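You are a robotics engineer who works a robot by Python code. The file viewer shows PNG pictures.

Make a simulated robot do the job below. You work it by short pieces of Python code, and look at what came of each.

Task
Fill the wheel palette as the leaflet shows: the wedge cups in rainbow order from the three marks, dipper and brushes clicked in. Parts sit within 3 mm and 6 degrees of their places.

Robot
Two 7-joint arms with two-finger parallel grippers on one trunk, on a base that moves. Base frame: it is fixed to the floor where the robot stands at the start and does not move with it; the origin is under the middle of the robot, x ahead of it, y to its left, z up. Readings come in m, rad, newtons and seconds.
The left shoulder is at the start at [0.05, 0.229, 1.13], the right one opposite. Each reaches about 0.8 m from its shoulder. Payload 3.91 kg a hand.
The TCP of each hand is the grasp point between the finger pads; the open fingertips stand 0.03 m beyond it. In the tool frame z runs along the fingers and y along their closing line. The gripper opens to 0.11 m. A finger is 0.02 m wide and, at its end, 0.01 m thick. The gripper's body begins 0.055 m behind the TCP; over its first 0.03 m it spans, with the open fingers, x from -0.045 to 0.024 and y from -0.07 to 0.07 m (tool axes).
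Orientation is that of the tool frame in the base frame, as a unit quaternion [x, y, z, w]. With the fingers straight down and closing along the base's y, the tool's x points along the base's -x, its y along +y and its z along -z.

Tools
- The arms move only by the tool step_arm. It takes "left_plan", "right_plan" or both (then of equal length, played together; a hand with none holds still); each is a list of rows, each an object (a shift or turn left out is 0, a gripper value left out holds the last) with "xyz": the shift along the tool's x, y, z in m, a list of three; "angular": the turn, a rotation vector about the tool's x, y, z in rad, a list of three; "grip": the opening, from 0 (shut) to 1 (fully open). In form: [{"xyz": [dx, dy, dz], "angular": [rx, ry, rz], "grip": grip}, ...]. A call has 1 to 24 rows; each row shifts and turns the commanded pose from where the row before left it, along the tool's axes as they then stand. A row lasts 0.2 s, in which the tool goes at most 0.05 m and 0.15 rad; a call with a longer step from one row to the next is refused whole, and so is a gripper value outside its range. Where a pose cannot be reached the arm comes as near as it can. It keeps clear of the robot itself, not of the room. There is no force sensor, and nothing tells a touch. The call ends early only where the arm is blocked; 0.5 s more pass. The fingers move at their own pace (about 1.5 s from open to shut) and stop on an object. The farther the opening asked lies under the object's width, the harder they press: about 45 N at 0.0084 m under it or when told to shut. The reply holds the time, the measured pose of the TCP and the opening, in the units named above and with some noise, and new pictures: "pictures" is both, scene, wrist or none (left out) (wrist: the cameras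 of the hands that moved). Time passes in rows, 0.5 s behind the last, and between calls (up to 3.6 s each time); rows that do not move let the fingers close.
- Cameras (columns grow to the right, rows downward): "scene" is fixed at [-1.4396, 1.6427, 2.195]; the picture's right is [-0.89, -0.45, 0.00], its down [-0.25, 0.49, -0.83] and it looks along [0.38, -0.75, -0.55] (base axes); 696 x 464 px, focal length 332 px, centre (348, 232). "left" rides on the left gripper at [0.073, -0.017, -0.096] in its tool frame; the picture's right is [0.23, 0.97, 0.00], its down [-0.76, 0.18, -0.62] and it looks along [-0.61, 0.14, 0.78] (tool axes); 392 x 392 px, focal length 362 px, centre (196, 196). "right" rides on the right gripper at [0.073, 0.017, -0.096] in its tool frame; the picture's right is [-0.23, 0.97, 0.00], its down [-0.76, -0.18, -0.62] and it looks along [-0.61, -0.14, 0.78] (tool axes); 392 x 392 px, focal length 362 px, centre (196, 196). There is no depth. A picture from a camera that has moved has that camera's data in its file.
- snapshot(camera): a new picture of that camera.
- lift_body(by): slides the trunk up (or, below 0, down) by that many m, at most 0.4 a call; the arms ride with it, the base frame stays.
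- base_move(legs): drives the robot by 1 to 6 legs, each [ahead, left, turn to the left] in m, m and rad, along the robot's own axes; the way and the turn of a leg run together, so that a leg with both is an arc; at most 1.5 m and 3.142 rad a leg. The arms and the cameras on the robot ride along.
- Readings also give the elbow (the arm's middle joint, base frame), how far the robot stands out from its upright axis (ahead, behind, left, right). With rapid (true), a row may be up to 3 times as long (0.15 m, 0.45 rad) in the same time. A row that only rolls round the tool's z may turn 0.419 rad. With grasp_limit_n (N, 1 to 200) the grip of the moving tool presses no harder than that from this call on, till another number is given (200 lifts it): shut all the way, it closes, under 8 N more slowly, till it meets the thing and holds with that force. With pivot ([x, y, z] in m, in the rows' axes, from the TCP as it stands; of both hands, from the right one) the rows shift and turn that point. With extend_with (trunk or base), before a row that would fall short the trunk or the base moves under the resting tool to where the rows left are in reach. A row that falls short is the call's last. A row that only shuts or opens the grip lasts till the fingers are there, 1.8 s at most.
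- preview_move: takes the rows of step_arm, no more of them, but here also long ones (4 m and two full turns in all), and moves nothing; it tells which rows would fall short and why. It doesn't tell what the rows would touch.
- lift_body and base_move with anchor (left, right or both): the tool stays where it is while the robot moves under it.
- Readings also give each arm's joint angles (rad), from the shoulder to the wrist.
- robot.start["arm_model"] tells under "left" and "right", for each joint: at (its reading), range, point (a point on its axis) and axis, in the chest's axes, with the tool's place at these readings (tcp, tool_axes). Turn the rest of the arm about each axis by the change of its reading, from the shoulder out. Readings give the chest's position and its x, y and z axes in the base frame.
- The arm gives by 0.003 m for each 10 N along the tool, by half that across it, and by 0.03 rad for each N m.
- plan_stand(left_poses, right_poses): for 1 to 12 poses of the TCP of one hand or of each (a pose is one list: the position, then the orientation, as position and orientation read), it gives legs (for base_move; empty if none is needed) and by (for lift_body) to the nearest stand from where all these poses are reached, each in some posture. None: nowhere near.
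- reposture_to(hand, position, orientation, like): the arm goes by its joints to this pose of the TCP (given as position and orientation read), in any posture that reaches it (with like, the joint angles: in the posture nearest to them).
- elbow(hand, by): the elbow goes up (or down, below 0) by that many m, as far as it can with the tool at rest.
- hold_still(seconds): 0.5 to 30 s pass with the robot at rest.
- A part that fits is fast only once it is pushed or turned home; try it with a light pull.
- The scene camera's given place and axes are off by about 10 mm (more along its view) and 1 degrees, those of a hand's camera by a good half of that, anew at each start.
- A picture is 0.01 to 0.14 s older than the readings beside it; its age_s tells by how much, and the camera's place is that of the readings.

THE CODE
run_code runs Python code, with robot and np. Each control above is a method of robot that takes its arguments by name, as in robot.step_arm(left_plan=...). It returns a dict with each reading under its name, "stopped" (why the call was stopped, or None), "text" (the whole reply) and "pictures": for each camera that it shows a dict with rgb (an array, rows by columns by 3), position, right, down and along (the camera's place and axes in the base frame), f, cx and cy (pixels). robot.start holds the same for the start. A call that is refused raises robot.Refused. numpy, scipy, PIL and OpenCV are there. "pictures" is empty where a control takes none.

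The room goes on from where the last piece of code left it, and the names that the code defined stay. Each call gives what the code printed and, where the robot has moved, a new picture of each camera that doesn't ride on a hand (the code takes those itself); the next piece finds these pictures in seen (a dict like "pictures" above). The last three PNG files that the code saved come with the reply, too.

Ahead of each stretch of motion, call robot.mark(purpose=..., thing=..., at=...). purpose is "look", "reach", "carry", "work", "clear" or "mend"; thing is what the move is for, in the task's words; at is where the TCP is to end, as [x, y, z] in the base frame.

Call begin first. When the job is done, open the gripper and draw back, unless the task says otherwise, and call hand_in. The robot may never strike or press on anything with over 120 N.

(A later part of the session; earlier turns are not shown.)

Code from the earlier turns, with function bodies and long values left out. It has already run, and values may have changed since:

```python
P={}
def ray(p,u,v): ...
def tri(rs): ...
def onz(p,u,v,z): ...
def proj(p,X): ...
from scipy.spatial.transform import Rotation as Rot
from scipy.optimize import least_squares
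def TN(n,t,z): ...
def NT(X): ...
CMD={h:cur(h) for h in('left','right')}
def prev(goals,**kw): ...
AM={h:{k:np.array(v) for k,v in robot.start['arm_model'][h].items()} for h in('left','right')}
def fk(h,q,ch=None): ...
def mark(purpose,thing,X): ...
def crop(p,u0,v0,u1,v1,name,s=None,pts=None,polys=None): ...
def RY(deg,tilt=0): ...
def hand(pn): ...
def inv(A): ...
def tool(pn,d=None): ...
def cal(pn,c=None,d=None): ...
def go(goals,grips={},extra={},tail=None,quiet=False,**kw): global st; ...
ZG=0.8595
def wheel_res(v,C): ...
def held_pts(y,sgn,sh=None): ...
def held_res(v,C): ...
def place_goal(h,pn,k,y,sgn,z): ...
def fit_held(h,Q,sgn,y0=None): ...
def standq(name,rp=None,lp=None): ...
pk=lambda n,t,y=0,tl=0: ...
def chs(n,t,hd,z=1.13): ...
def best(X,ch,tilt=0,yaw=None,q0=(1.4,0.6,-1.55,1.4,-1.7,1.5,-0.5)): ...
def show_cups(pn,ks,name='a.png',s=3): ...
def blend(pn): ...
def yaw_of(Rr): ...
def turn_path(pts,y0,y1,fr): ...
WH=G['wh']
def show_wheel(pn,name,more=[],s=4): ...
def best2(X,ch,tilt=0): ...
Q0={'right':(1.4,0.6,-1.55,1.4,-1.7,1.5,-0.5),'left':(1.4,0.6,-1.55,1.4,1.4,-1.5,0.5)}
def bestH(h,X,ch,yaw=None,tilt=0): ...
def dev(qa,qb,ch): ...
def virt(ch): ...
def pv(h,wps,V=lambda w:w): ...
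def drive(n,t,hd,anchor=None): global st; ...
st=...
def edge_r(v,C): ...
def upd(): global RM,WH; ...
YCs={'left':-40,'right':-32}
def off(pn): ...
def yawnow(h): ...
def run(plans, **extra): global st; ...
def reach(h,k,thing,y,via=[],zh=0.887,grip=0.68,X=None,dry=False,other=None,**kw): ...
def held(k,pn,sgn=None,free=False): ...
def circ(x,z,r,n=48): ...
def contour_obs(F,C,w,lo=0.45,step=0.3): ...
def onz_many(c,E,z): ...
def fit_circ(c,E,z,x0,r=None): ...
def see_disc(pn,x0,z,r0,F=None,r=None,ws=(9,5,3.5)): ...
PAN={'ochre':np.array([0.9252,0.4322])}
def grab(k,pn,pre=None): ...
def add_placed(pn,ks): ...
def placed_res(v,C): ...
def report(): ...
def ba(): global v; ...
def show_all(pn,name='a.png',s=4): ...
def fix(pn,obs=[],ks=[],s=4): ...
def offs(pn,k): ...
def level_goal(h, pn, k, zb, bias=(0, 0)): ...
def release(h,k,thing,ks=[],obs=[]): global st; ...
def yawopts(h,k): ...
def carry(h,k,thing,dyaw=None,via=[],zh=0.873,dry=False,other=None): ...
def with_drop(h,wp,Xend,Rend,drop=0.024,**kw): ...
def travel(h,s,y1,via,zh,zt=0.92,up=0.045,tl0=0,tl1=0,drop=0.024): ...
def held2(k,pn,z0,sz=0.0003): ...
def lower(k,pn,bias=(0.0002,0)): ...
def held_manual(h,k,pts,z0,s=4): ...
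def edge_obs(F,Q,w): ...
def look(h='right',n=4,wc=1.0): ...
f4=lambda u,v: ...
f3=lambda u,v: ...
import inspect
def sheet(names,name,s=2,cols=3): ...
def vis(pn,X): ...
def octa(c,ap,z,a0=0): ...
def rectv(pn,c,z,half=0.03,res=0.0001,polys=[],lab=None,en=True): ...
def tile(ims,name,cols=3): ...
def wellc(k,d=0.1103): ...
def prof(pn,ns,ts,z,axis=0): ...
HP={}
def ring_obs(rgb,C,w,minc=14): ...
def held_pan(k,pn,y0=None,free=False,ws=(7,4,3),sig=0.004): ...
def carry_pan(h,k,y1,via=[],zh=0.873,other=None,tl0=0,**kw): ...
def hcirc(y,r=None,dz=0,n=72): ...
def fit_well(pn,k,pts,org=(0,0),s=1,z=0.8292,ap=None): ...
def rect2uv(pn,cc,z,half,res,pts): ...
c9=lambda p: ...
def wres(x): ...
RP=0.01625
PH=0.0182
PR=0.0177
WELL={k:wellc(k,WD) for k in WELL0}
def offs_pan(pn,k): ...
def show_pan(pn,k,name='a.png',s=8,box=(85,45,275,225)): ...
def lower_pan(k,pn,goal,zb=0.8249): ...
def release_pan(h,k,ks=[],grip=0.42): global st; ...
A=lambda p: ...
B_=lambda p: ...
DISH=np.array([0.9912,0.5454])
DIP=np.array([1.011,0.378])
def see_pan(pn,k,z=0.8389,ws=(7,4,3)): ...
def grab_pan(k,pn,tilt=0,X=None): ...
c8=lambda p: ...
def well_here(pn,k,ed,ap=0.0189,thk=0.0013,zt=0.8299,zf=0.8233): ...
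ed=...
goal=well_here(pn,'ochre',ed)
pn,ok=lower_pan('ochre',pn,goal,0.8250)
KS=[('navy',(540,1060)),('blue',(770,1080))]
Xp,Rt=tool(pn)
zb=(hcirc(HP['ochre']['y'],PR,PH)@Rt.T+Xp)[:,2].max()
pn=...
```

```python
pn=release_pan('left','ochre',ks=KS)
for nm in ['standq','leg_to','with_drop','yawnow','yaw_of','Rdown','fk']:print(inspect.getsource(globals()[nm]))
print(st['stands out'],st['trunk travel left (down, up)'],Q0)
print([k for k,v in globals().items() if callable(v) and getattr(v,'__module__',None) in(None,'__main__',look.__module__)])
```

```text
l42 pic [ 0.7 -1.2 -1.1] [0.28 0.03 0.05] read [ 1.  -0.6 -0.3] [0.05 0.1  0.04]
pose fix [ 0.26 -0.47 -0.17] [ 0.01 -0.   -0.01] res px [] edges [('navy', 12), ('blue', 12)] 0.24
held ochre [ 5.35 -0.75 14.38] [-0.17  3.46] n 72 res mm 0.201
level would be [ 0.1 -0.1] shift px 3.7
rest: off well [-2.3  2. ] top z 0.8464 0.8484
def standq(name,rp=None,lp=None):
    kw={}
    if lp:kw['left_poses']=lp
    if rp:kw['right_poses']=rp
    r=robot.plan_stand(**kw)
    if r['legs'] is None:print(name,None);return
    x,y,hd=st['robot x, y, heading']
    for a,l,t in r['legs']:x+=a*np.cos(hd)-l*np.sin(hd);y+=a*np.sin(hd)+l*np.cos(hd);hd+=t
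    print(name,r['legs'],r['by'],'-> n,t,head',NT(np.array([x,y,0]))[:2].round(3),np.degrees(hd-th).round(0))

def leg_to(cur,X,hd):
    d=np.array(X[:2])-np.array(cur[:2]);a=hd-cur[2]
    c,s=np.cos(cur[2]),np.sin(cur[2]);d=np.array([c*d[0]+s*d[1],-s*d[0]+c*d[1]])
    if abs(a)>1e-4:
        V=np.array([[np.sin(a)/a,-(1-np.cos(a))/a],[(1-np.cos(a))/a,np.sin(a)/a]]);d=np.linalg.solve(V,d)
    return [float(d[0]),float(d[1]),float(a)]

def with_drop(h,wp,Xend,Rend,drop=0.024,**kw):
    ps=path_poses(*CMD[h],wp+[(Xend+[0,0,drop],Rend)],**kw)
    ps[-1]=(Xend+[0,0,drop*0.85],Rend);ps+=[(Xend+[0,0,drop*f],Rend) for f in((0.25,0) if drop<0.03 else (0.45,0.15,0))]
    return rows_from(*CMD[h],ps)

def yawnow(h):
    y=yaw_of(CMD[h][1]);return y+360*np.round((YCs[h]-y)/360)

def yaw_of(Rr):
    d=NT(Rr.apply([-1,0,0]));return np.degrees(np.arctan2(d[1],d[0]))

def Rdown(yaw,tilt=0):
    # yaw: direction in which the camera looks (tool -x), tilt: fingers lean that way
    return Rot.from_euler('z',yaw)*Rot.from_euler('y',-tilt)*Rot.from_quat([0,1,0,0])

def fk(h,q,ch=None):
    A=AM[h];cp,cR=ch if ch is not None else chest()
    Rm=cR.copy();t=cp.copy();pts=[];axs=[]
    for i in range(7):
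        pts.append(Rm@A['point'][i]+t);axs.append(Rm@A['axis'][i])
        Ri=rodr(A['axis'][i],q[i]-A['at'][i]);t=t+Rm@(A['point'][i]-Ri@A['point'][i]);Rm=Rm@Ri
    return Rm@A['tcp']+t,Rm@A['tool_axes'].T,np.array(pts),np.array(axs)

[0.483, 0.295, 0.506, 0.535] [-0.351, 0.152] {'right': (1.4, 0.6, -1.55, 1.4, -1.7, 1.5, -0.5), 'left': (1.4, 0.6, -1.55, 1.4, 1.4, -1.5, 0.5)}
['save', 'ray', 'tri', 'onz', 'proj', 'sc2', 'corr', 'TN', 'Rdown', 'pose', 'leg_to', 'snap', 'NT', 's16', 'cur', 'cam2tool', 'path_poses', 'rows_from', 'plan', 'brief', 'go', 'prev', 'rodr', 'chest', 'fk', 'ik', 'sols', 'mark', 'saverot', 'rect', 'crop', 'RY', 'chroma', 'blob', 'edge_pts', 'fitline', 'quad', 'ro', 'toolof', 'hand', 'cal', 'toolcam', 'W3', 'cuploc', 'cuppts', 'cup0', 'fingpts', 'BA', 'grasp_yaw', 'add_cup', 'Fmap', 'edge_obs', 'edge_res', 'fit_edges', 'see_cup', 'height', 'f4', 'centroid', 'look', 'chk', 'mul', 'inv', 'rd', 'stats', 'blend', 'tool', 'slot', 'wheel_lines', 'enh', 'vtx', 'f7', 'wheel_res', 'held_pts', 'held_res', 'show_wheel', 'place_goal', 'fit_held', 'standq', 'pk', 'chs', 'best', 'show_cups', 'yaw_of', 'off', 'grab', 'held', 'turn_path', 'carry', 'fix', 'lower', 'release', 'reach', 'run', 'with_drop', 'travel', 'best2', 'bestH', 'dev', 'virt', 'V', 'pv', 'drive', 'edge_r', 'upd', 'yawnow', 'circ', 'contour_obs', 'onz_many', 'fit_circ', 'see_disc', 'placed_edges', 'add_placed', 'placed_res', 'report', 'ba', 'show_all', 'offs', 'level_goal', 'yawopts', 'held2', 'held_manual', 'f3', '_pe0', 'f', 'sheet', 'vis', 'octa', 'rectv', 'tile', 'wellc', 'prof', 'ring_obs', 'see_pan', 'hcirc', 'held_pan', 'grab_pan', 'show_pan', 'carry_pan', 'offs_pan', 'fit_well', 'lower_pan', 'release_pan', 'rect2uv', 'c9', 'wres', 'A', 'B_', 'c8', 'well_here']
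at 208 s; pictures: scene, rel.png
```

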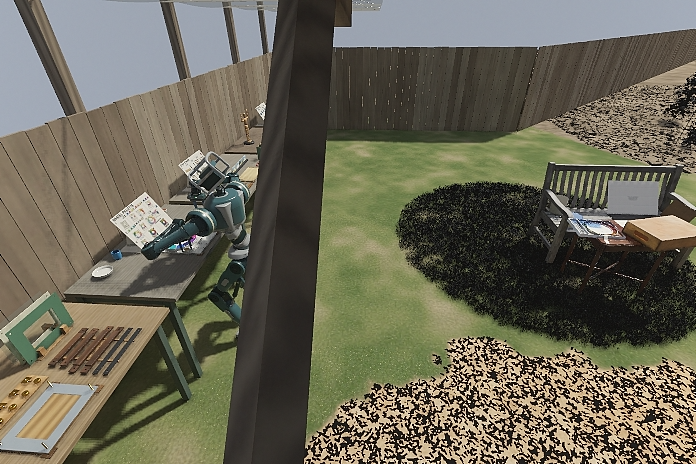

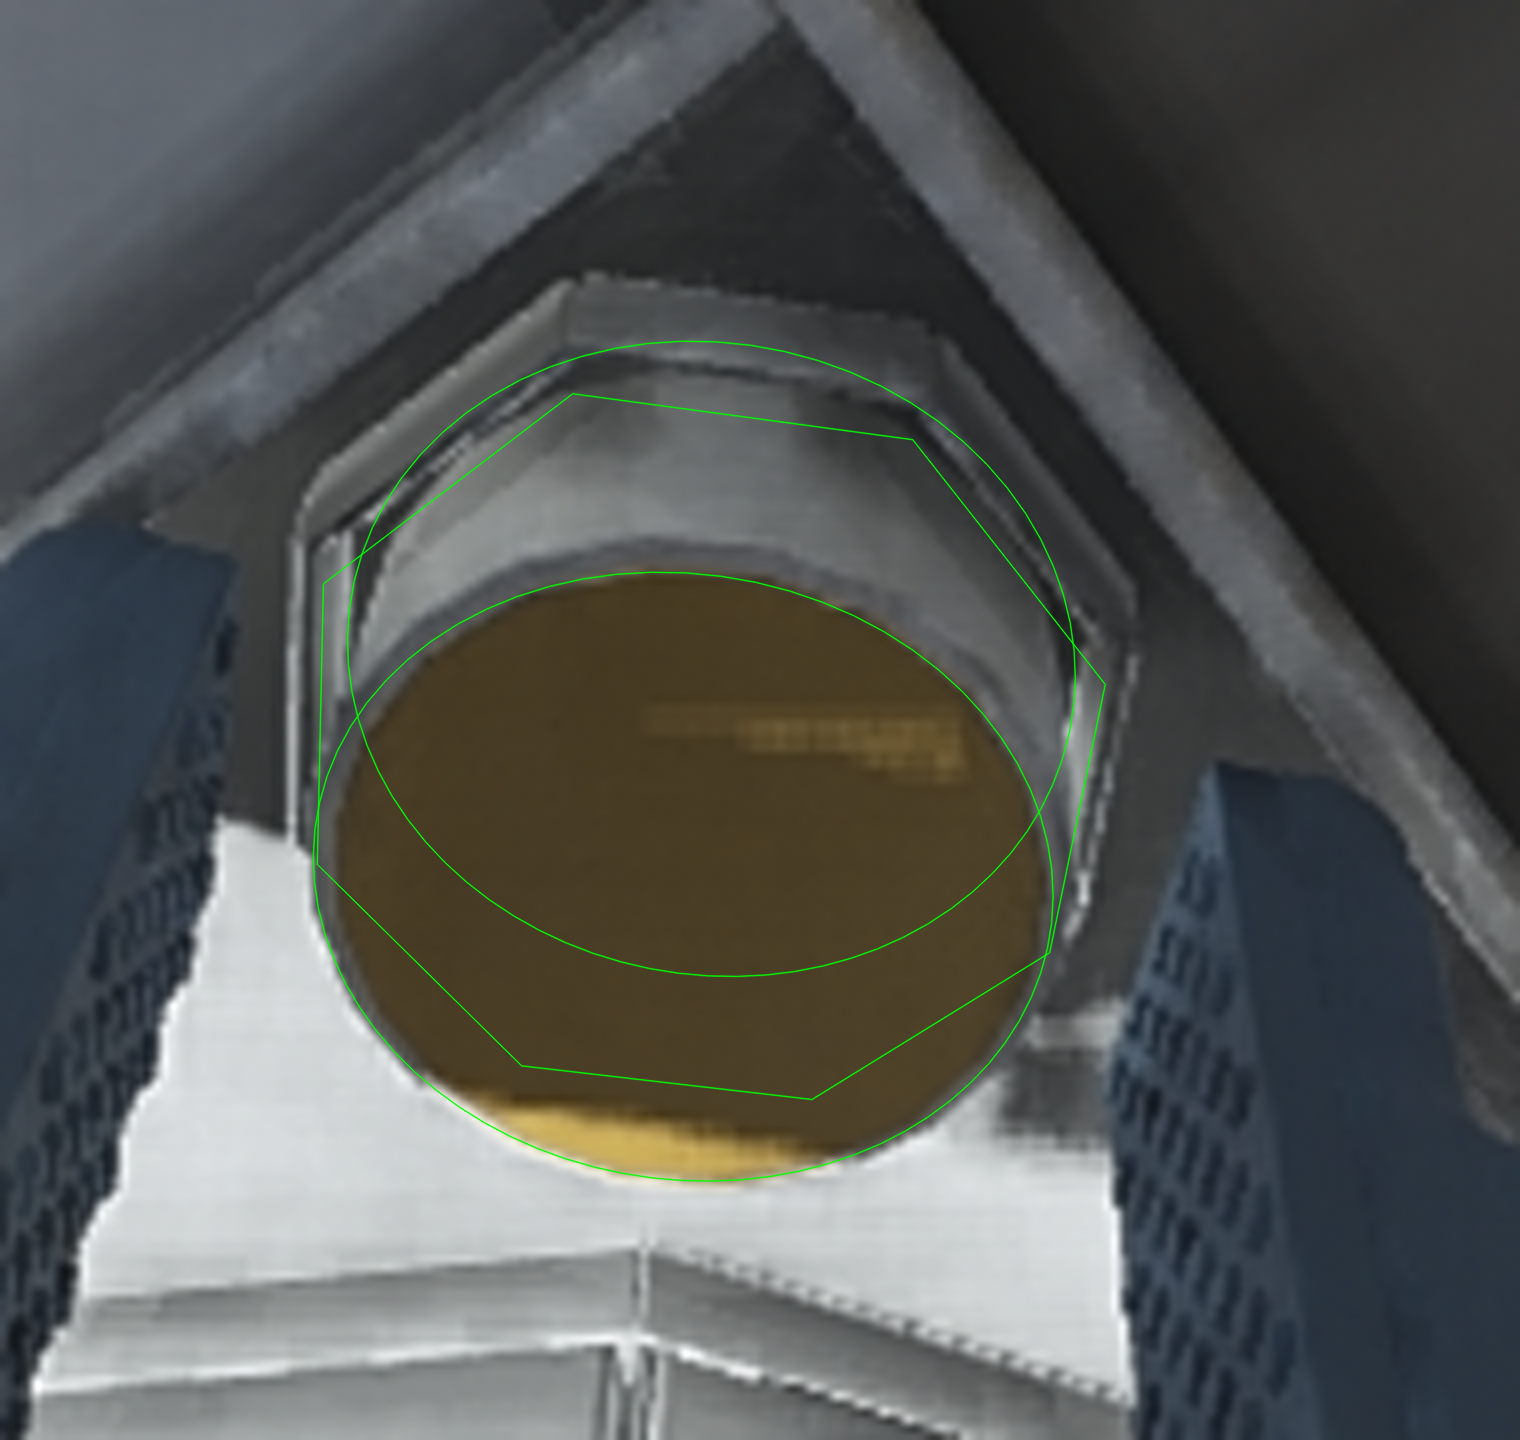

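```python
_ro=ring_obs;USEC={'on':False}
def ring_obs(rgb,C,w,minc=14):
    if USEC['on']:
        a=rgb.astype(float);rgb=300*a/(a.sum(2,keepdims=True)+30);rgb=rgb-rgb.mean(2,keepdims=True);minc=6
    return _ro(rgb,C,w,minc)
USEC['on']=True
for p_ in ['l39','l40','l41']:held_pan('ochre',p_,[0.001,0,0.0203,0,0],sig=0.05)
held_pan('ochre',pn,[0.001,0,0.0203,0,0],free=True)
Xp,Rt=tool(pn);W=NT(hcirc(HP['ochre']['y'])@Rt.T+Xp);print(((W.mean(0)[:2]-goal)*1000).round(1),W[:,2].min(),W[:,2].max());HP['ochre']['rest']=W.mean(0)
show_pan(pn,'ochre');USEC['on']=False
c=cal('r3');crop(c,245,195,345,275,'b.png',12)
```

```text
held ochre [ 0.17  0.14 22.09] [0.01 0.37] n 72 res mm 0.051
held ochre [ 0.21  0.13 22.06] [-0.   0.2] n 72 res mm 0.046
held ochre [ 0.27  0.13 21.97] [-0.    0.22] n 72 res mm 0.045
held ochre [ 2.12 -0.19 20.02] [-0.02 -0.53] n 72 res mm 0.049
[ 1.  -0.7] 0.841620450628324 0.8418655059497557
at 208 s; pictures: a.png, b.png
```

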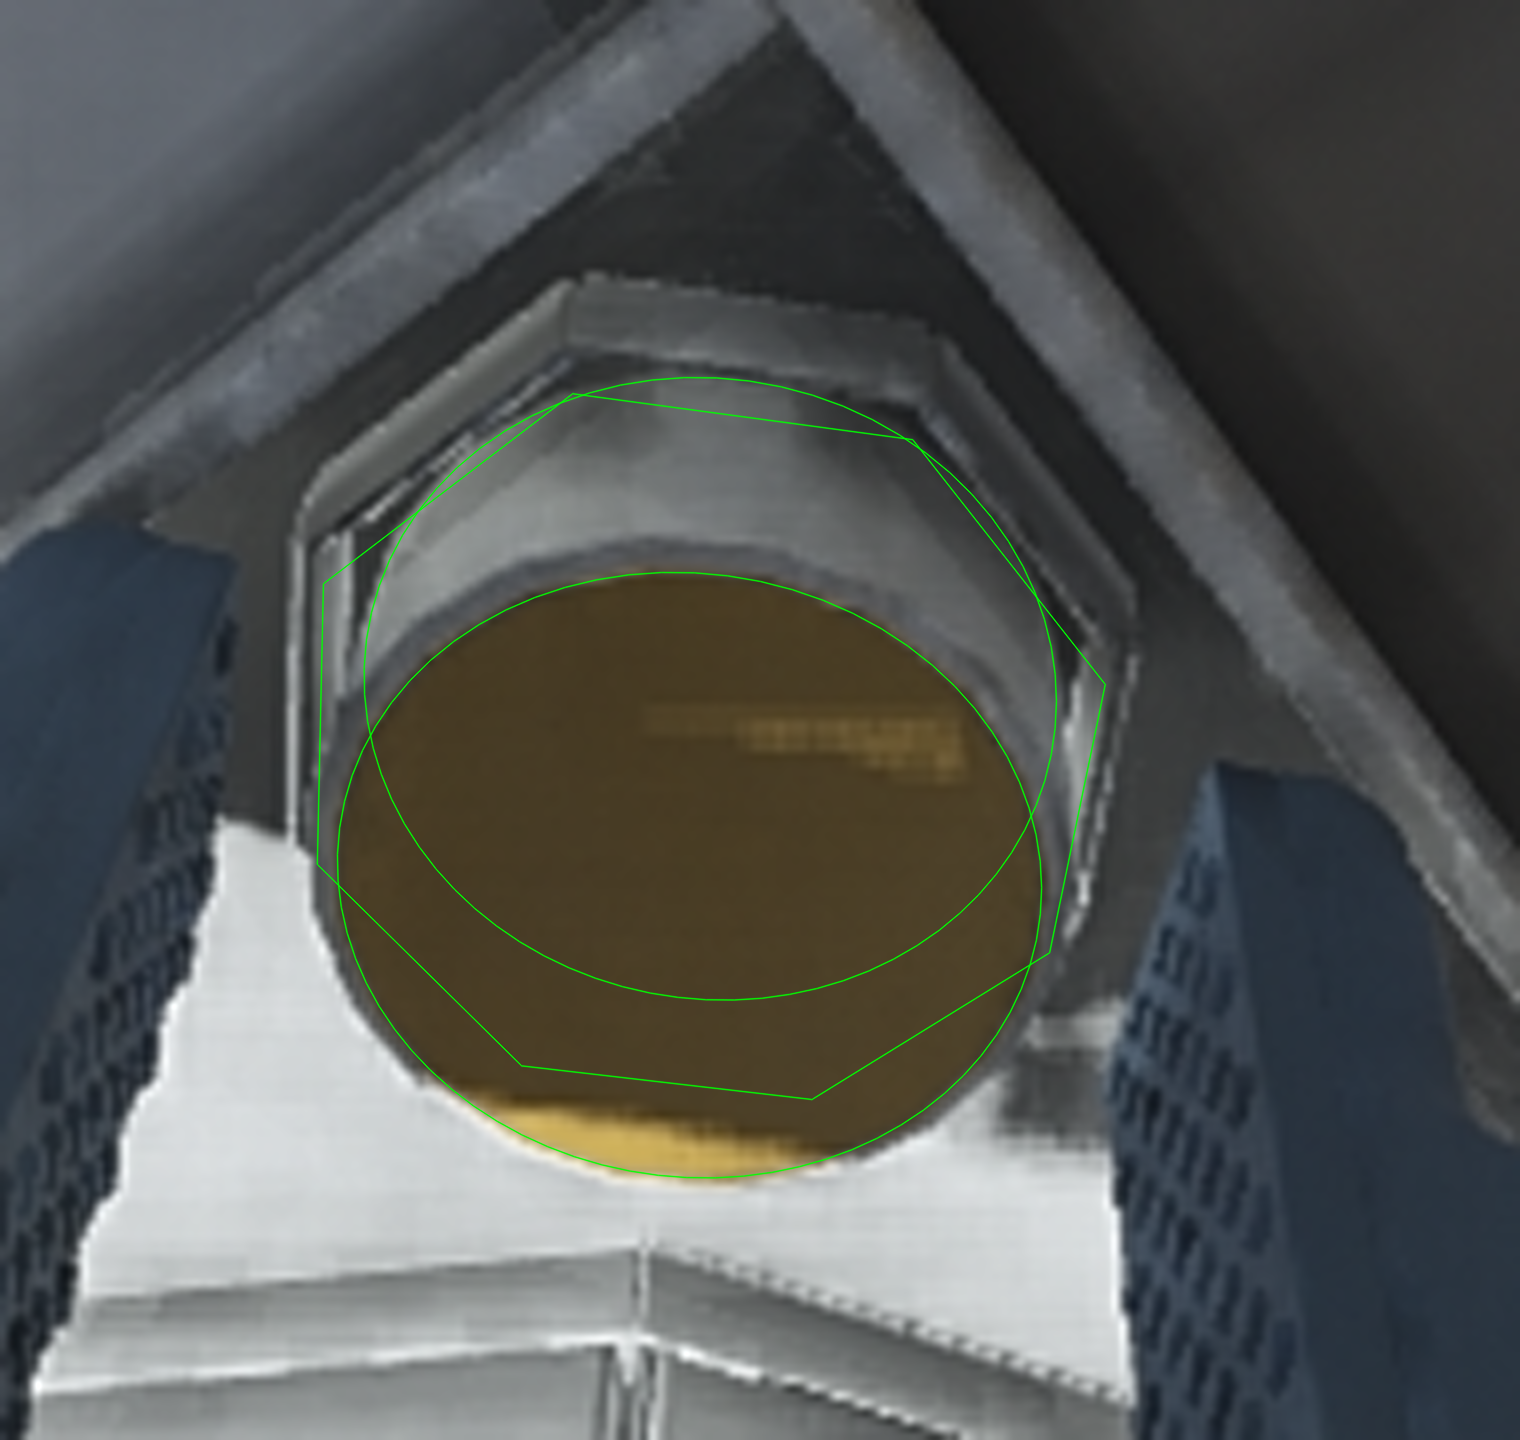

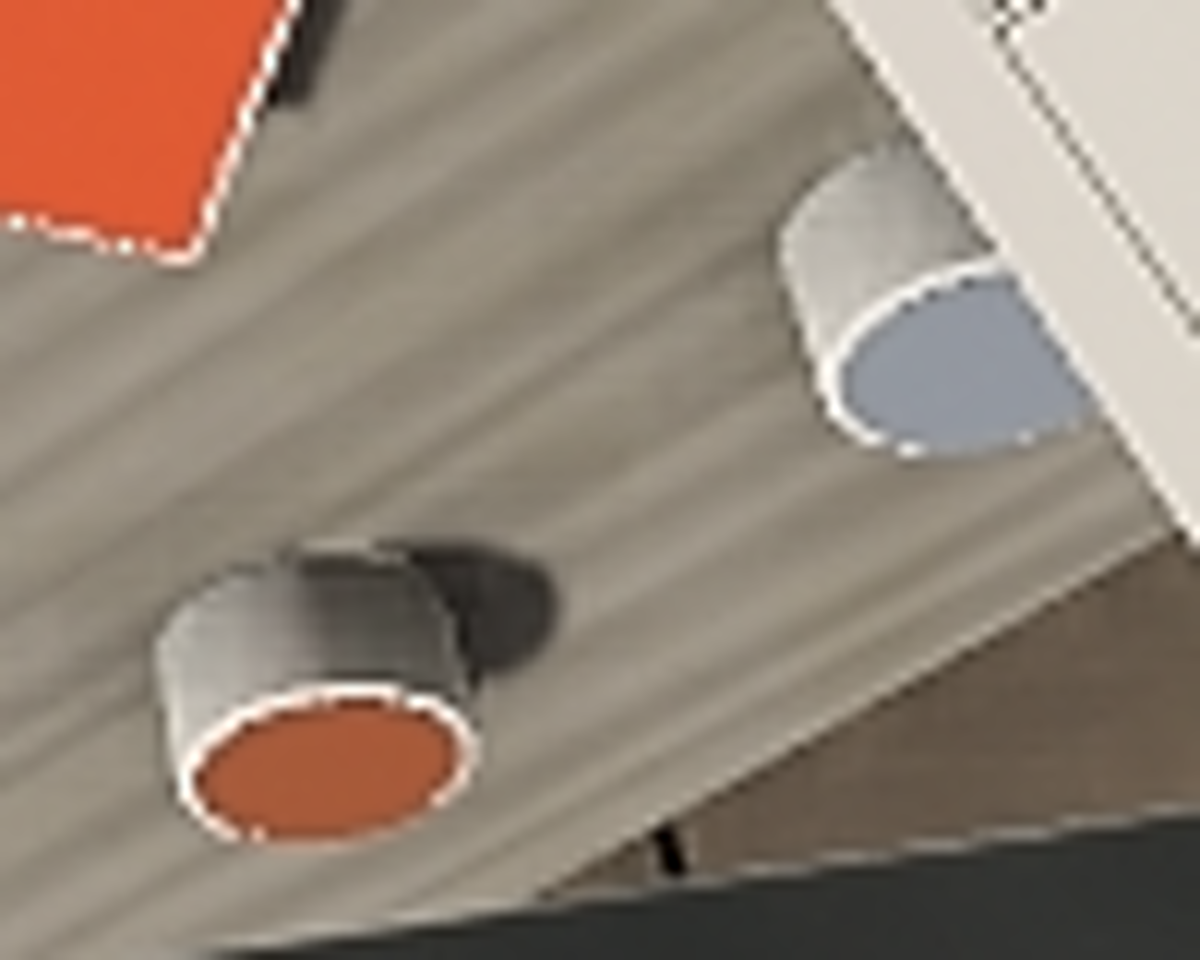

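```python
c=cal('r3');print(NT(c['position']))
g12=lambda p:np.array(p)/12+[245,195]
print(fit_circ(c,g12([(1000,272),(930,290),(870,330),(838,378),(860,425),(940,455),(1030,438),(1090,412)]),0.8389,[1.04,-0.18,0.016],RP))
print(fit_circ(c,g12([(193,785),(230,733),(300,703),(380,697),(445,718),(463,755),(420,810),(340,840),(260,835),(210,812)]),0.8389,[1.04,-0.28,0.016],RP))
X,e=tri([ray(cal('r3'),267.5,124),ray(cal('r14'),192.5,239),ray(cal('r1'),126,263.5)]);print('bottom right',NT(X),e)
print('bottom left',[NT(a) if i==0 else a for i,a in enumerate(tri([ray(cal('l33'),1327/4,672/4),ray(cal('l12'),11,178),ray(cal('l35'),1318/4,708/4)]))])
crop(cal('l12'),0,150,140,290,'a.png',9)
s_=seen['scene'];crop(s_,85,180,215,300,'b.png',10)
```

```text
[0.6846 0.0111 1.1101]
(array([ 1.0526, -0.1808,  0.016 ]), np.float64(0.18746553921077105))
(array([ 1.053 , -0.2793,  0.016 ]), np.float64(0.11471767157882409))
bottom right [ 0.8839 -0.119   0.8218] [np.float64(0.0005644945600498791), np.float64(0.00044310766854381513), np.float64(0.00019426876078274444)]
bottom left [array([0.868 , 0.3015, 0.8243]), [np.float64(0.0006076533827623577), np.float64(0.0011603370257431862), np.float64(0.000564577420600349)]]
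at 208 s; pictures: a.png, b.png
```

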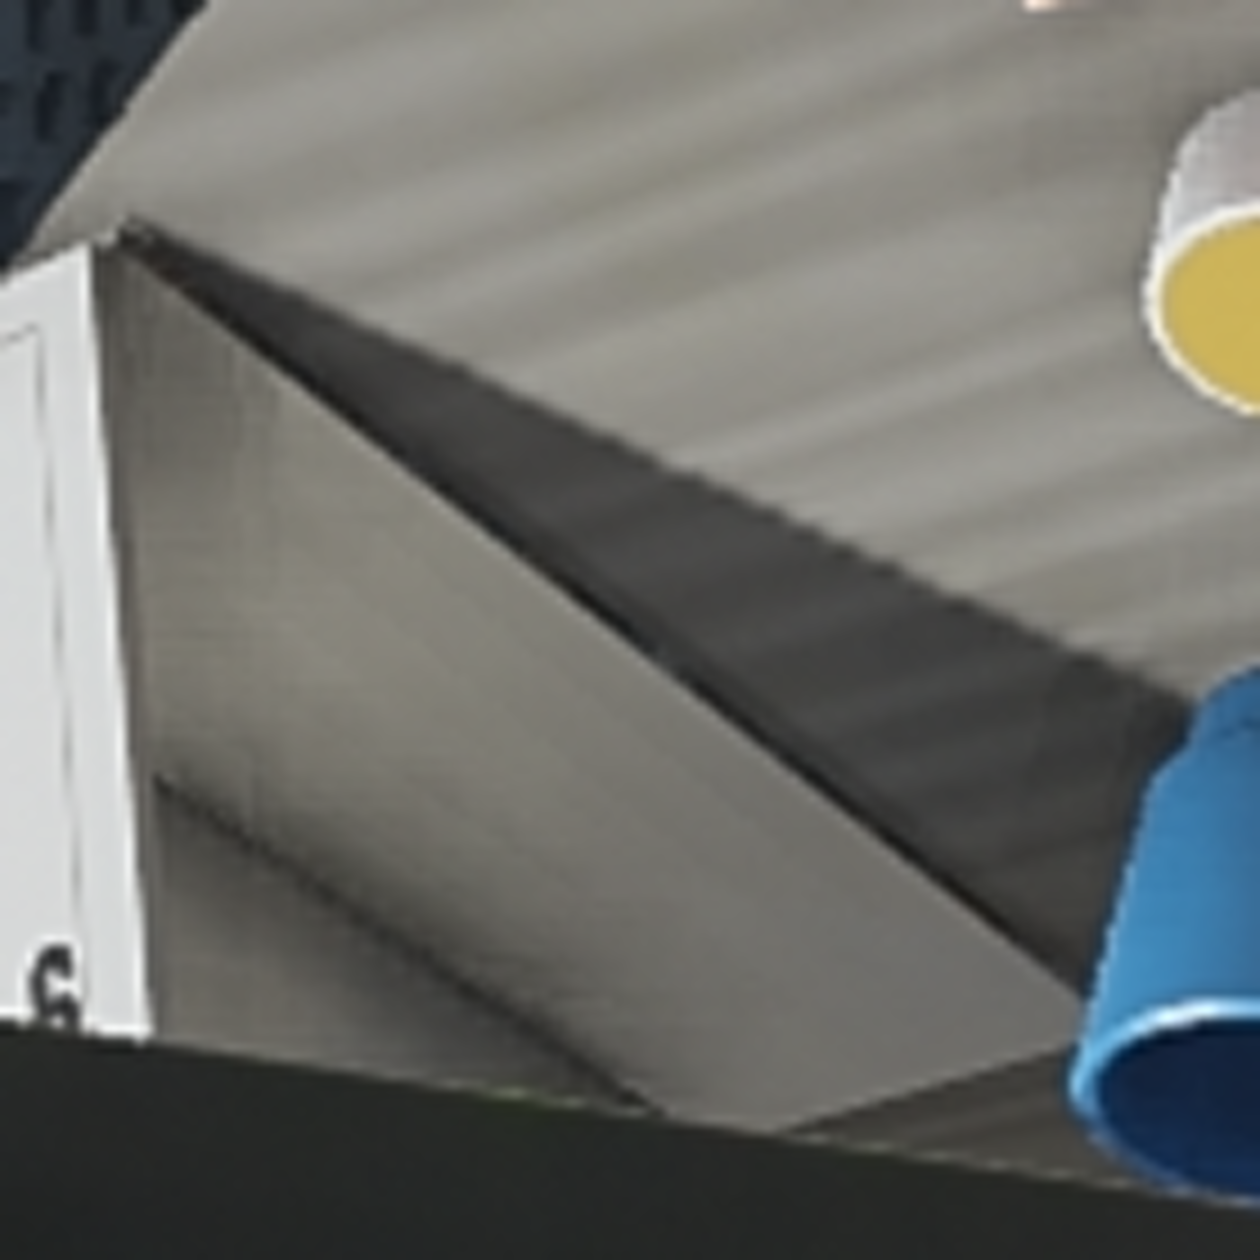

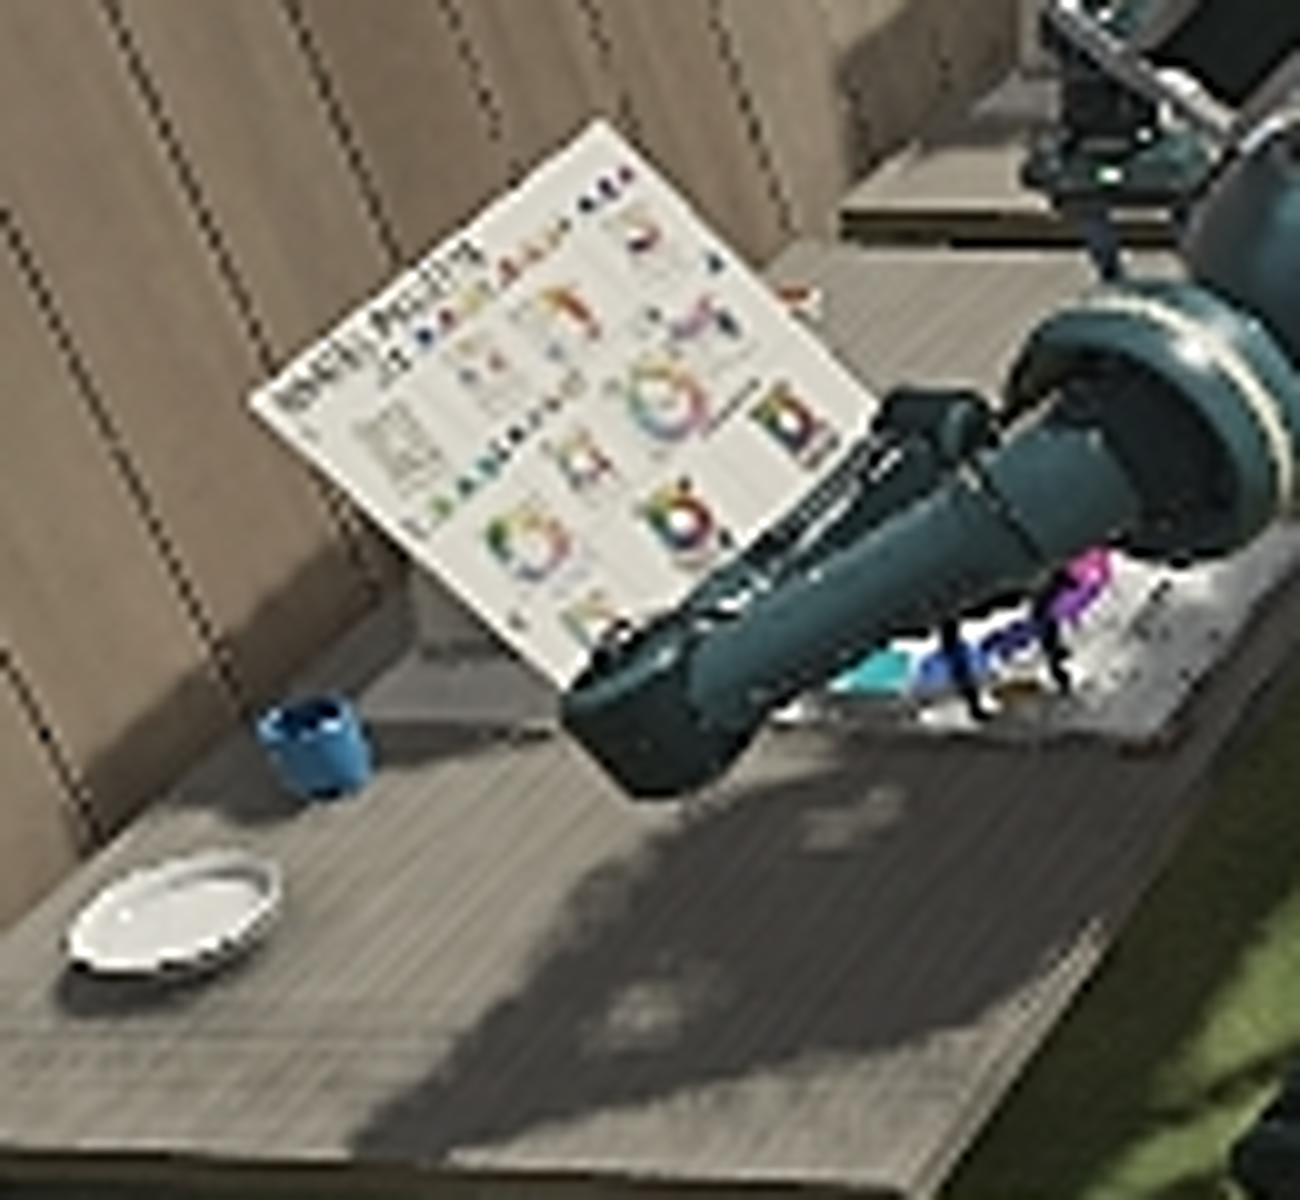

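```python
PAN['grey']=np.array([1.0526,-0.1808]);PAN['sienna']=np.array([1.053,-0.2793])
q=np.array(st['right_joint angles']);p,Rm,pts,axs=fk('right',q);print(q,NT(p),[np.round(np.linalg.norm(a-p),3) for a in pts]);print(np.round(AM['right']['range'],2).tolist())
print(NT(pts).round(3))
def tcp_for(xy,ztop,yaw,tilt,dep=0.0108):
    # TCP so that the lowest finger corner is dep under the top, and the contact line lies inside the pad
    tl=np.radians(tilt);dn=0.03*np.cos(tl)+0.01*abs(np.sin(tl));fw=(0.03-dep*0.6)*np.sin(tl)-0.003*np.sin(tl)/0.5*np.cos(tl)
    return TN(xy[0]-fw*np.cos(np.radians(yaw)),xy[1]-fw*np.sin(np.radians(yaw)),ztop-dep+dn)
for (n,t,hd) in [(0.21,-0.087,55),(0.21,-0.16,55),(0.213,-0.16,65),(0.215,-0.2,72),(0.25,-0.22,90)]:
    ch=chs(n,t,hd);out=[]
    for nm,xy,yaw,tl in [('g',PAN['grey'],45,15),('g',PAN['grey'],45,20),('g',PAN['grey'],40,25),('s',PAN['sienna'],0,8),('s',PAN['sienna'],0,15),('gw',WELL['grey'],45,20),('sw',WELL['sienna'],70,12)]:
        m,q,pts=bestH('right',tcp_for(xy,0.8389,yaw,tl),ch,yaw,tl);out.append('%s%d/%d %.2f j4 %.2f'%(nm,yaw,tl,m,q[3]))
    print(n,t,hd,' | '.join(out))
pose_=lambda X,R:[*map(float,X),*map(float,R.as_quat())]
for tg,ts in [(15,8),(20,12),(25,20)]:
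    standq('tilt %d'%tg,[pose_(tcp_for(PAN['grey'],0.8389,45,tg),RY(45,tg)),pose_(tcp_for(PAN['sienna'],0.8389,0,ts),RY(0,ts)),pose_(tcp_for(WELL['grey'],0.8425,45,tg),RY(45,tg)),pose_(tcp_for(WELL['sienna'],0.8425,70,ts),RY(70,ts))])
```

```text
[ 1.475  0.951 -1.368  1.953 -1.573  1.707 -0.771] [ 0.6317 -0.1318  0.9699] [np.float64(0.413), np.float64(0.408), np.float64(0.365), np.float64(0.333), np.float64(0.259), np.float64(0.19), np.float64(0.135)]
[[-1.15, 2.97], [-0.4, 2.57], [-2.57, 2.57], [0.03, 2.51], [-2.86, 2.86], [-2.01, 2.01], [-3.0, 3.0]]
[[ 0.278  0.006  1.134]
 [ 0.266 -0.057  1.134]
 [ 0.304 -0.142  1.129]
 [ 0.41  -0.331  1.119]
 [ 0.491 -0.277  1.132]
 [ 0.632 -0.132  1.16 ]
 [ 0.632 -0.132  1.105]]
0.21 -0.087 55 g45/15 -1.00 j4 0.60 | g45/20 -1.00 j4 0.72 | g40/25 -1.00 j4 0.87 | s0/8 -1.00 j4 0.24 | s0/15 0.33 j4 0.68 | gw45/20 0.57 j4 1.95 | sw70/12 0.05 j4 2.46
0.21 -0.16 55 g45/15 -1.00 j4 0.60 | g45/20 -1.00 j4 0.74 | g40/25 -1.00 j4 0.90 | s0/8 0.09 j4 0.44 | s0/15 0.42 j4 0.77 | gw45/20 0.73 j4 1.78 | sw70/12 0.27 j4 2.24
0.213 -0.16 65 g45/15 -1.00 j4 0.79 | g45/20 -1.00 j4 0.89 | g40/25 -1.00 j4 1.02 | s0/8 0.28 j4 0.63 | s0/15 0.54 j4 0.89 | gw45/20 0.59 j4 1.93 | sw70/12 0.12 j4 2.39
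0.215 -0.2 72 g45/15 -1.00 j4 0.85 | g45/20 -1.00 j4 0.95 | g40/25 -1.00 j4 1.07 | s0/8 0.38 j4 0.73 | s0/15 0.60 j4 0.95 | gw45/20 0.59 j4 1.92 | sw70/12 0.15 j4 2.36
0.25 -0.22 90 g45/15 -1.00 j4 1.08 | g45/20 -1.00 j4 1.15 | g40/25 -1.00 j4 1.24 | s0/8 0.34 j4 0.94 | s0/15 0.26 j4 1.12 | gw45/20 0.38 j4 2.14 | sw70/12 -1.00 j4 2.51
tilt 15 None
tilt 20 None
tilt 25 [[0.0, -0.375, 0.0], [0.0, 0.0, 1.571]] 0.0 -> n,t,head [ 0.191 -0.187] 79.0
at 208 s; pictures: scene
```

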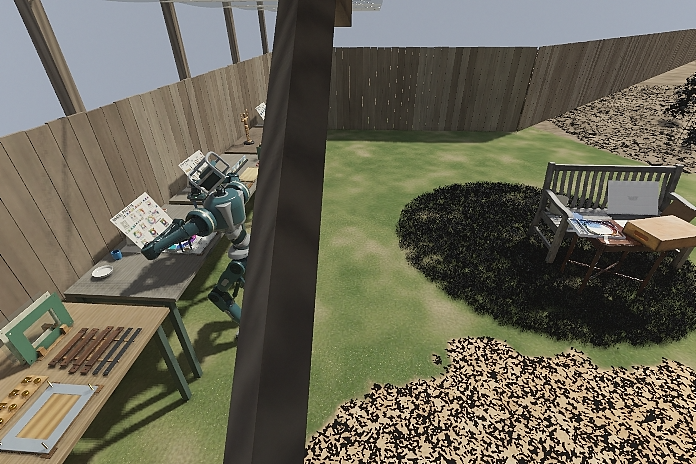

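```python
def tcp_for(xy,ztop,yaw,tilt,dep=0.0108):
    tl=np.radians(tilt);dn=0.03*np.cos(tl)+0.01*abs(np.sin(tl));fw=(0.03-dep*0.6)*np.sin(tl)-0.003*np.sin(tl)/0.5*np.cos(tl)
    return TN(xy[0]-fw*np.cos(np.radians(yaw)),xy[1]-fw*np.sin(np.radians(yaw)),ztop-dep+dn)
for (n,t,hd) in [(0.262,-0.02,12),(0.248,-0.05,20),(0.213,-0.10,45),(0.213,-0.14,55),(0.213,-0.16,62),(0.213,-0.2,70)]:
    ch=chs(n,t,hd);out=[]
    for nm,xy,yaw,tl in [('g',PAN['grey'],-140,-20),('g',PAN['grey'],-145,-25),('g',PAN['grey'],-150,-32),('s',PAN['sienna'],-180,-15),('s',PAN['sienna'],-180,-25),('gw',WELL['grey'],-135,-25),('sw',WELL['sienna'],-90,-15),('sw',WELL['sienna'],-45,-15)]:
        m,q,pts=bestH('right',tcp_for(xy,0.8389,yaw,tl),ch,yaw,tl);out.append('%s%d/%d %.2f(%.1f,%.1f)'%(nm,yaw,tl,m,q[3],q[6]))
    print(n,t,hd,' | '.join(out))
L=[k for k in P if k[0]=='r' and k[1:2].isdigit() and any(vis(k,TN(1.13,t,0.8)) for t in(-0.4,-0.3,-0.2))];print(L,[NT(cal(k)['position']).round(3) for k in L])
sheet(L[:6],'a.png',1.4,3)
```

```text
0.262 -0.02 12 g-140/-20 -1.00(0.3,-0.6) | g-145/-25 -1.00(0.3,-0.5) | g-150/-32 -0.02(0.3,-0.5) | s-180/-15 -1.00(0.3,0.1) | s-180/-25 -1.00(0.1,-0.0) | gw-135/-25 0.83(1.6,0.7) | sw-90/-15 0.36(2.2,0.3) | sw-45/-15 0.51(2.0,-0.6)
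0.248 -0.05 20 g-140/-20 -1.00(0.3,-0.5) | g-145/-25 -1.00(0.1,-0.6) | g-150/-32 0.26(0.6,-0.2) | s-180/-15 -1.00(0.3,0.1) | s-180/-25 0.15(0.5,0.2) | gw-135/-25 0.82(1.7,0.7) | sw-90/-15 0.36(2.1,0.4) | sw-45/-15 0.51(2.0,-0.5)
0.213 -0.1 45 g-140/-20 0.25(0.6,-0.4) | g-145/-25 0.44(0.8,-0.3) | g-150/-32 0.63(1.0,-0.0) | s-180/-15 0.20(0.6,0.2) | s-180/-25 0.56(0.9,0.5) | gw-135/-25 0.67(1.8,0.9) | sw-90/-15 0.22(2.3,0.6) | sw-45/-15 0.35(2.2,-0.4)
0.213 -0.14 55 g-140/-20 0.46(0.8,-0.3) | g-145/-25 0.61(1.0,-0.2) | g-150/-32 0.76(1.1,0.1) | s-180/-15 0.44(0.8,0.3) | s-180/-25 0.71(1.1,0.6) | gw-135/-25 0.61(1.9,0.9) | sw-90/-15 0.19(2.3,0.7) | sw-45/-15 0.32(2.2,-0.3)
0.213 -0.16 62 g-140/-20 0.55(0.9,-0.3) | g-145/-25 0.68(1.0,-0.1) | g-150/-32 0.82(1.2,0.1) | s-180/-15 0.52(0.9,0.4) | s-180/-25 0.77(1.1,0.6) | gw-135/-25 0.56(2.0,1.0) | sw-90/-15 0.15(2.4,0.7) | sw-45/-15 0.28(2.2,-0.3)
0.213 -0.2 70 g-140/-20 0.60(1.0,-0.3) | g-145/-25 0.73(1.1,-0.1) | g-150/-32 0.79(1.2,0.1) | s-180/-15 0.58(0.9,0.4) | s-180/-25 0.73(1.2,0.6) | gw-135/-25 0.56(2.0,1.1) | sw-90/-15 0.16(2.3,0.8) | sw-45/-15 0.28(2.2,-0.2)
['r2', 'r3'] [array([ 0.648, -0.002,  1.118]), array([0.685, 0.011, 1.11 ])]
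at 208 s; pictures: a.png
```

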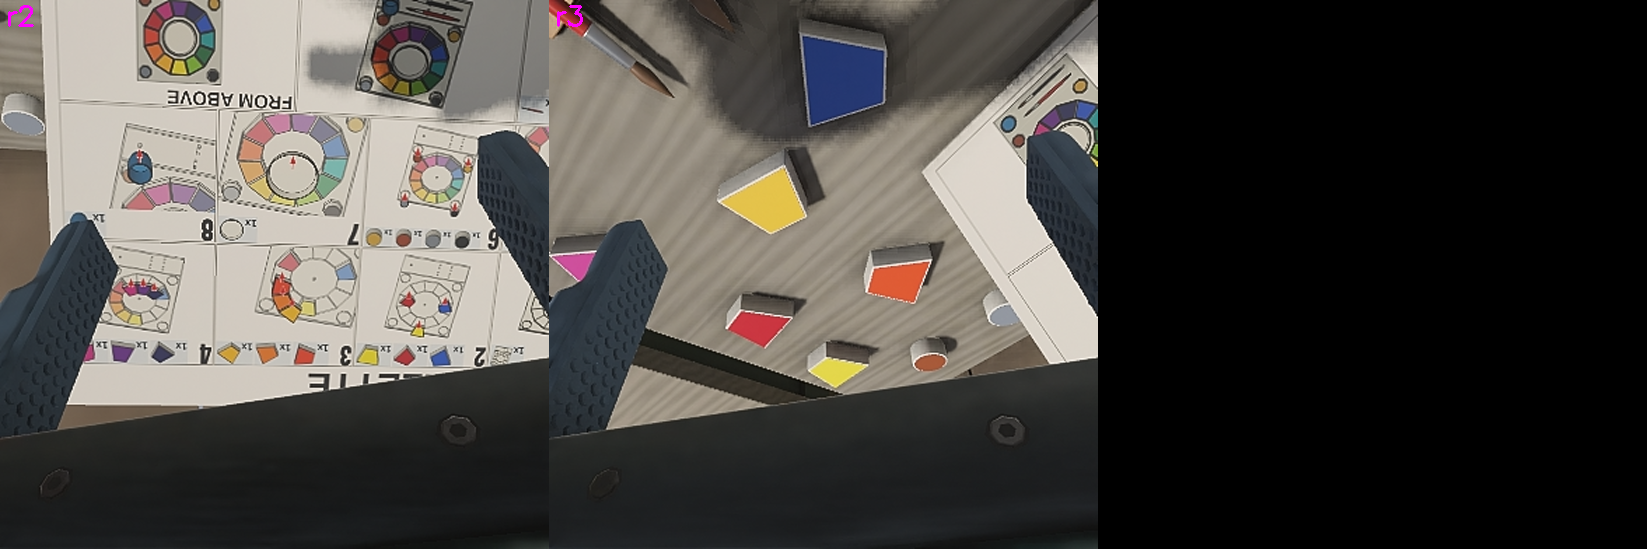

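```python
s_=dict(seen['scene']);s10=lambda p:np.array(p)/10+[85,180]
KP=[(TN(*DISH,0.85),s10((172,908))),(TN(*DIP,0.877),s10((308,718))),(TN(*WELL['ochre'],0.8425),s10((1015,692)))]
def scam(d):
    q=dict(s_);Rr=Rot.from_rotvec(d[3:])
    q['position']=np.array(s_['position'])+d[:3]
    for k in('right','down','along'):q[k]=Rr.apply(s_[k])
    return q
o=least_squares(lambda d:np.r_[np.concatenate([(proj(scam(d),X)-uv)/0.5 for X,uv in KP]),d[:3]/0.012,d[3:]/0.015],np.zeros(6),x_scale=0.01);print(o.x,o.fun[:6]*0.5);SC=scam(o.x)
def atn(c,uv,N0):
    o_,d=ray(c,*uv);o_,d=NT(o_),NT(d);return o_+d*(N0-o_[0])/d[0]
for N0 in(1.10,1.12,1.14,1.16,1.2,1.25):
    print(N0,'scene',[round(atn(SC,s10(p),N0)[1],3) for p in[(90,828),(235,700),(370,520),(395,250),(497,125),(617,75),(785,220)]],'l12',atn(cal('l12'),(230.3,272),N0)[1:].round(3),'r3',atn(cal('r3'),(300.5,266),N0)[1:].round(3))
print('back edge',NT(onz(cal('r3'),245+540/12,195+895/12,0.8207)),NT(onz(cal('r3'),245+1170/12,195+537/12,0.8207)),NT(onz(cal('l12'),230,266,0.8207)))
print('leaflet top',[atn(SC,s10(p),n0).round(3) for p,n0 in[((250,400),1.004),((600,118),1.02)]])
```

```text
[-0.0028 -0.001   0.0034 -0.0103 -0.0073  0.0041] [ 0.2463  0.0241 -0.5033 -0.0035  0.2874 -0.055 ]
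1.1 scene [np.float64(0.474), np.float64(0.333), np.float64(0.166), np.float64(0.047), np.float64(-0.094), np.float64(-0.237), np.float64(-0.373)] l12 [0.446 0.842] r3 [-0.268  0.841]
1.12 scene [np.float64(0.457), np.float64(0.314), np.float64(0.144), np.float64(0.024), np.float64(-0.118), np.float64(-0.262), np.float64(-0.4)] l12 [0.438 0.83 ] r3 [-0.281  0.828]
1.14 scene [np.float64(0.439), np.float64(0.295), np.float64(0.123), np.float64(0.001), np.float64(-0.142), np.float64(-0.288), np.float64(-0.428)] l12 [0.43  0.817] r3 [-0.295  0.815]
1.16 scene [np.float64(0.421), np.float64(0.275), np.float64(0.102), np.float64(-0.021), np.float64(-0.166), np.float64(-0.314), np.float64(-0.455)] l12 [0.421 0.804] r3 [-0.308  0.802]
1.2 scene [np.float64(0.386), np.float64(0.236), np.float64(0.059), np.float64(-0.066), np.float64(-0.214), np.float64(-0.365), np.float64(-0.509)] l12 [0.405 0.778] r3 [-0.335  0.776]
1.25 scene [np.float64(0.341), np.float64(0.188), np.float64(0.006), np.float64(-0.123), np.float64(-0.275), np.float64(-0.429), np.float64(-0.577)] l12 [0.384 0.747] r3 [-0.368  0.744]
back edge [ 1.1253 -0.3057  0.8207] [ 1.1248 -0.2042  0.8207] [1.1195 0.4379 0.8207]
leaflet top [array([1.004, 0.318, 1.091]), array([ 1.02 , -0.1  ,  1.093])]
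at 208 s; pictures: none, as the robot has not moved
```

```python
Xl=TN(0.59,0.275,0.97);mark('clear','ochre round pan',Xl)
X0=CMD['left'][0]
gl={'left':[(X0+[0,0,0.04],CMD['left'][1]),(Xl,RY(-85))]};prev(gl)
go(gl);YCs['left']=-85
ptl=look('left',n=6);crop(P[ptl],0,0,392,300,'a.png',4)
mark('reach','grey round pan',tcp_for(PAN['grey'],0.8389,-145,-25))
drive(0.211,-0.12,50)
YCs['left']=yaw_of(CMD['left'][1]);YCs['right']=yaw_of(CMD['right'][1])
pn=look('right',n=6,wc=0);show_all(pn,'b.png')
```

```text
7 rows
every row is in reach
left NT [0.5911 0.2741 0.9716] err [ 1.3469 -0.4647  1.6   ] rot err [-0.24 -0.39 -0.42] w 0.0458 j [1.368, 0.852, -1.236, 2.377, 1.606, -1.789, 0.215] elb [0.6097 0.5699 1.0948]
t 209.4 stopped None chest z 1.1314
l43 pic [-0.1 -0.3  0.3] [-0.23 -0.22 -0.29] read [ 1.1 -0.9  1.6] [-0.37 -0.27 -0.42]
stopped None base [ 0.2064 -0.1256  0.    ] 49.4 t 212.6
left [0.2836 0.2098 0.9717] -25
right [0.658  0.0466 0.9702] -29
r66 pic [-1.9  1.3  0.2] [-0.04  0.03 -0.02] read [0. 0. 0.] [0. 0. 0.]
at 213 s; pictures: scene, a.png, b.png
```

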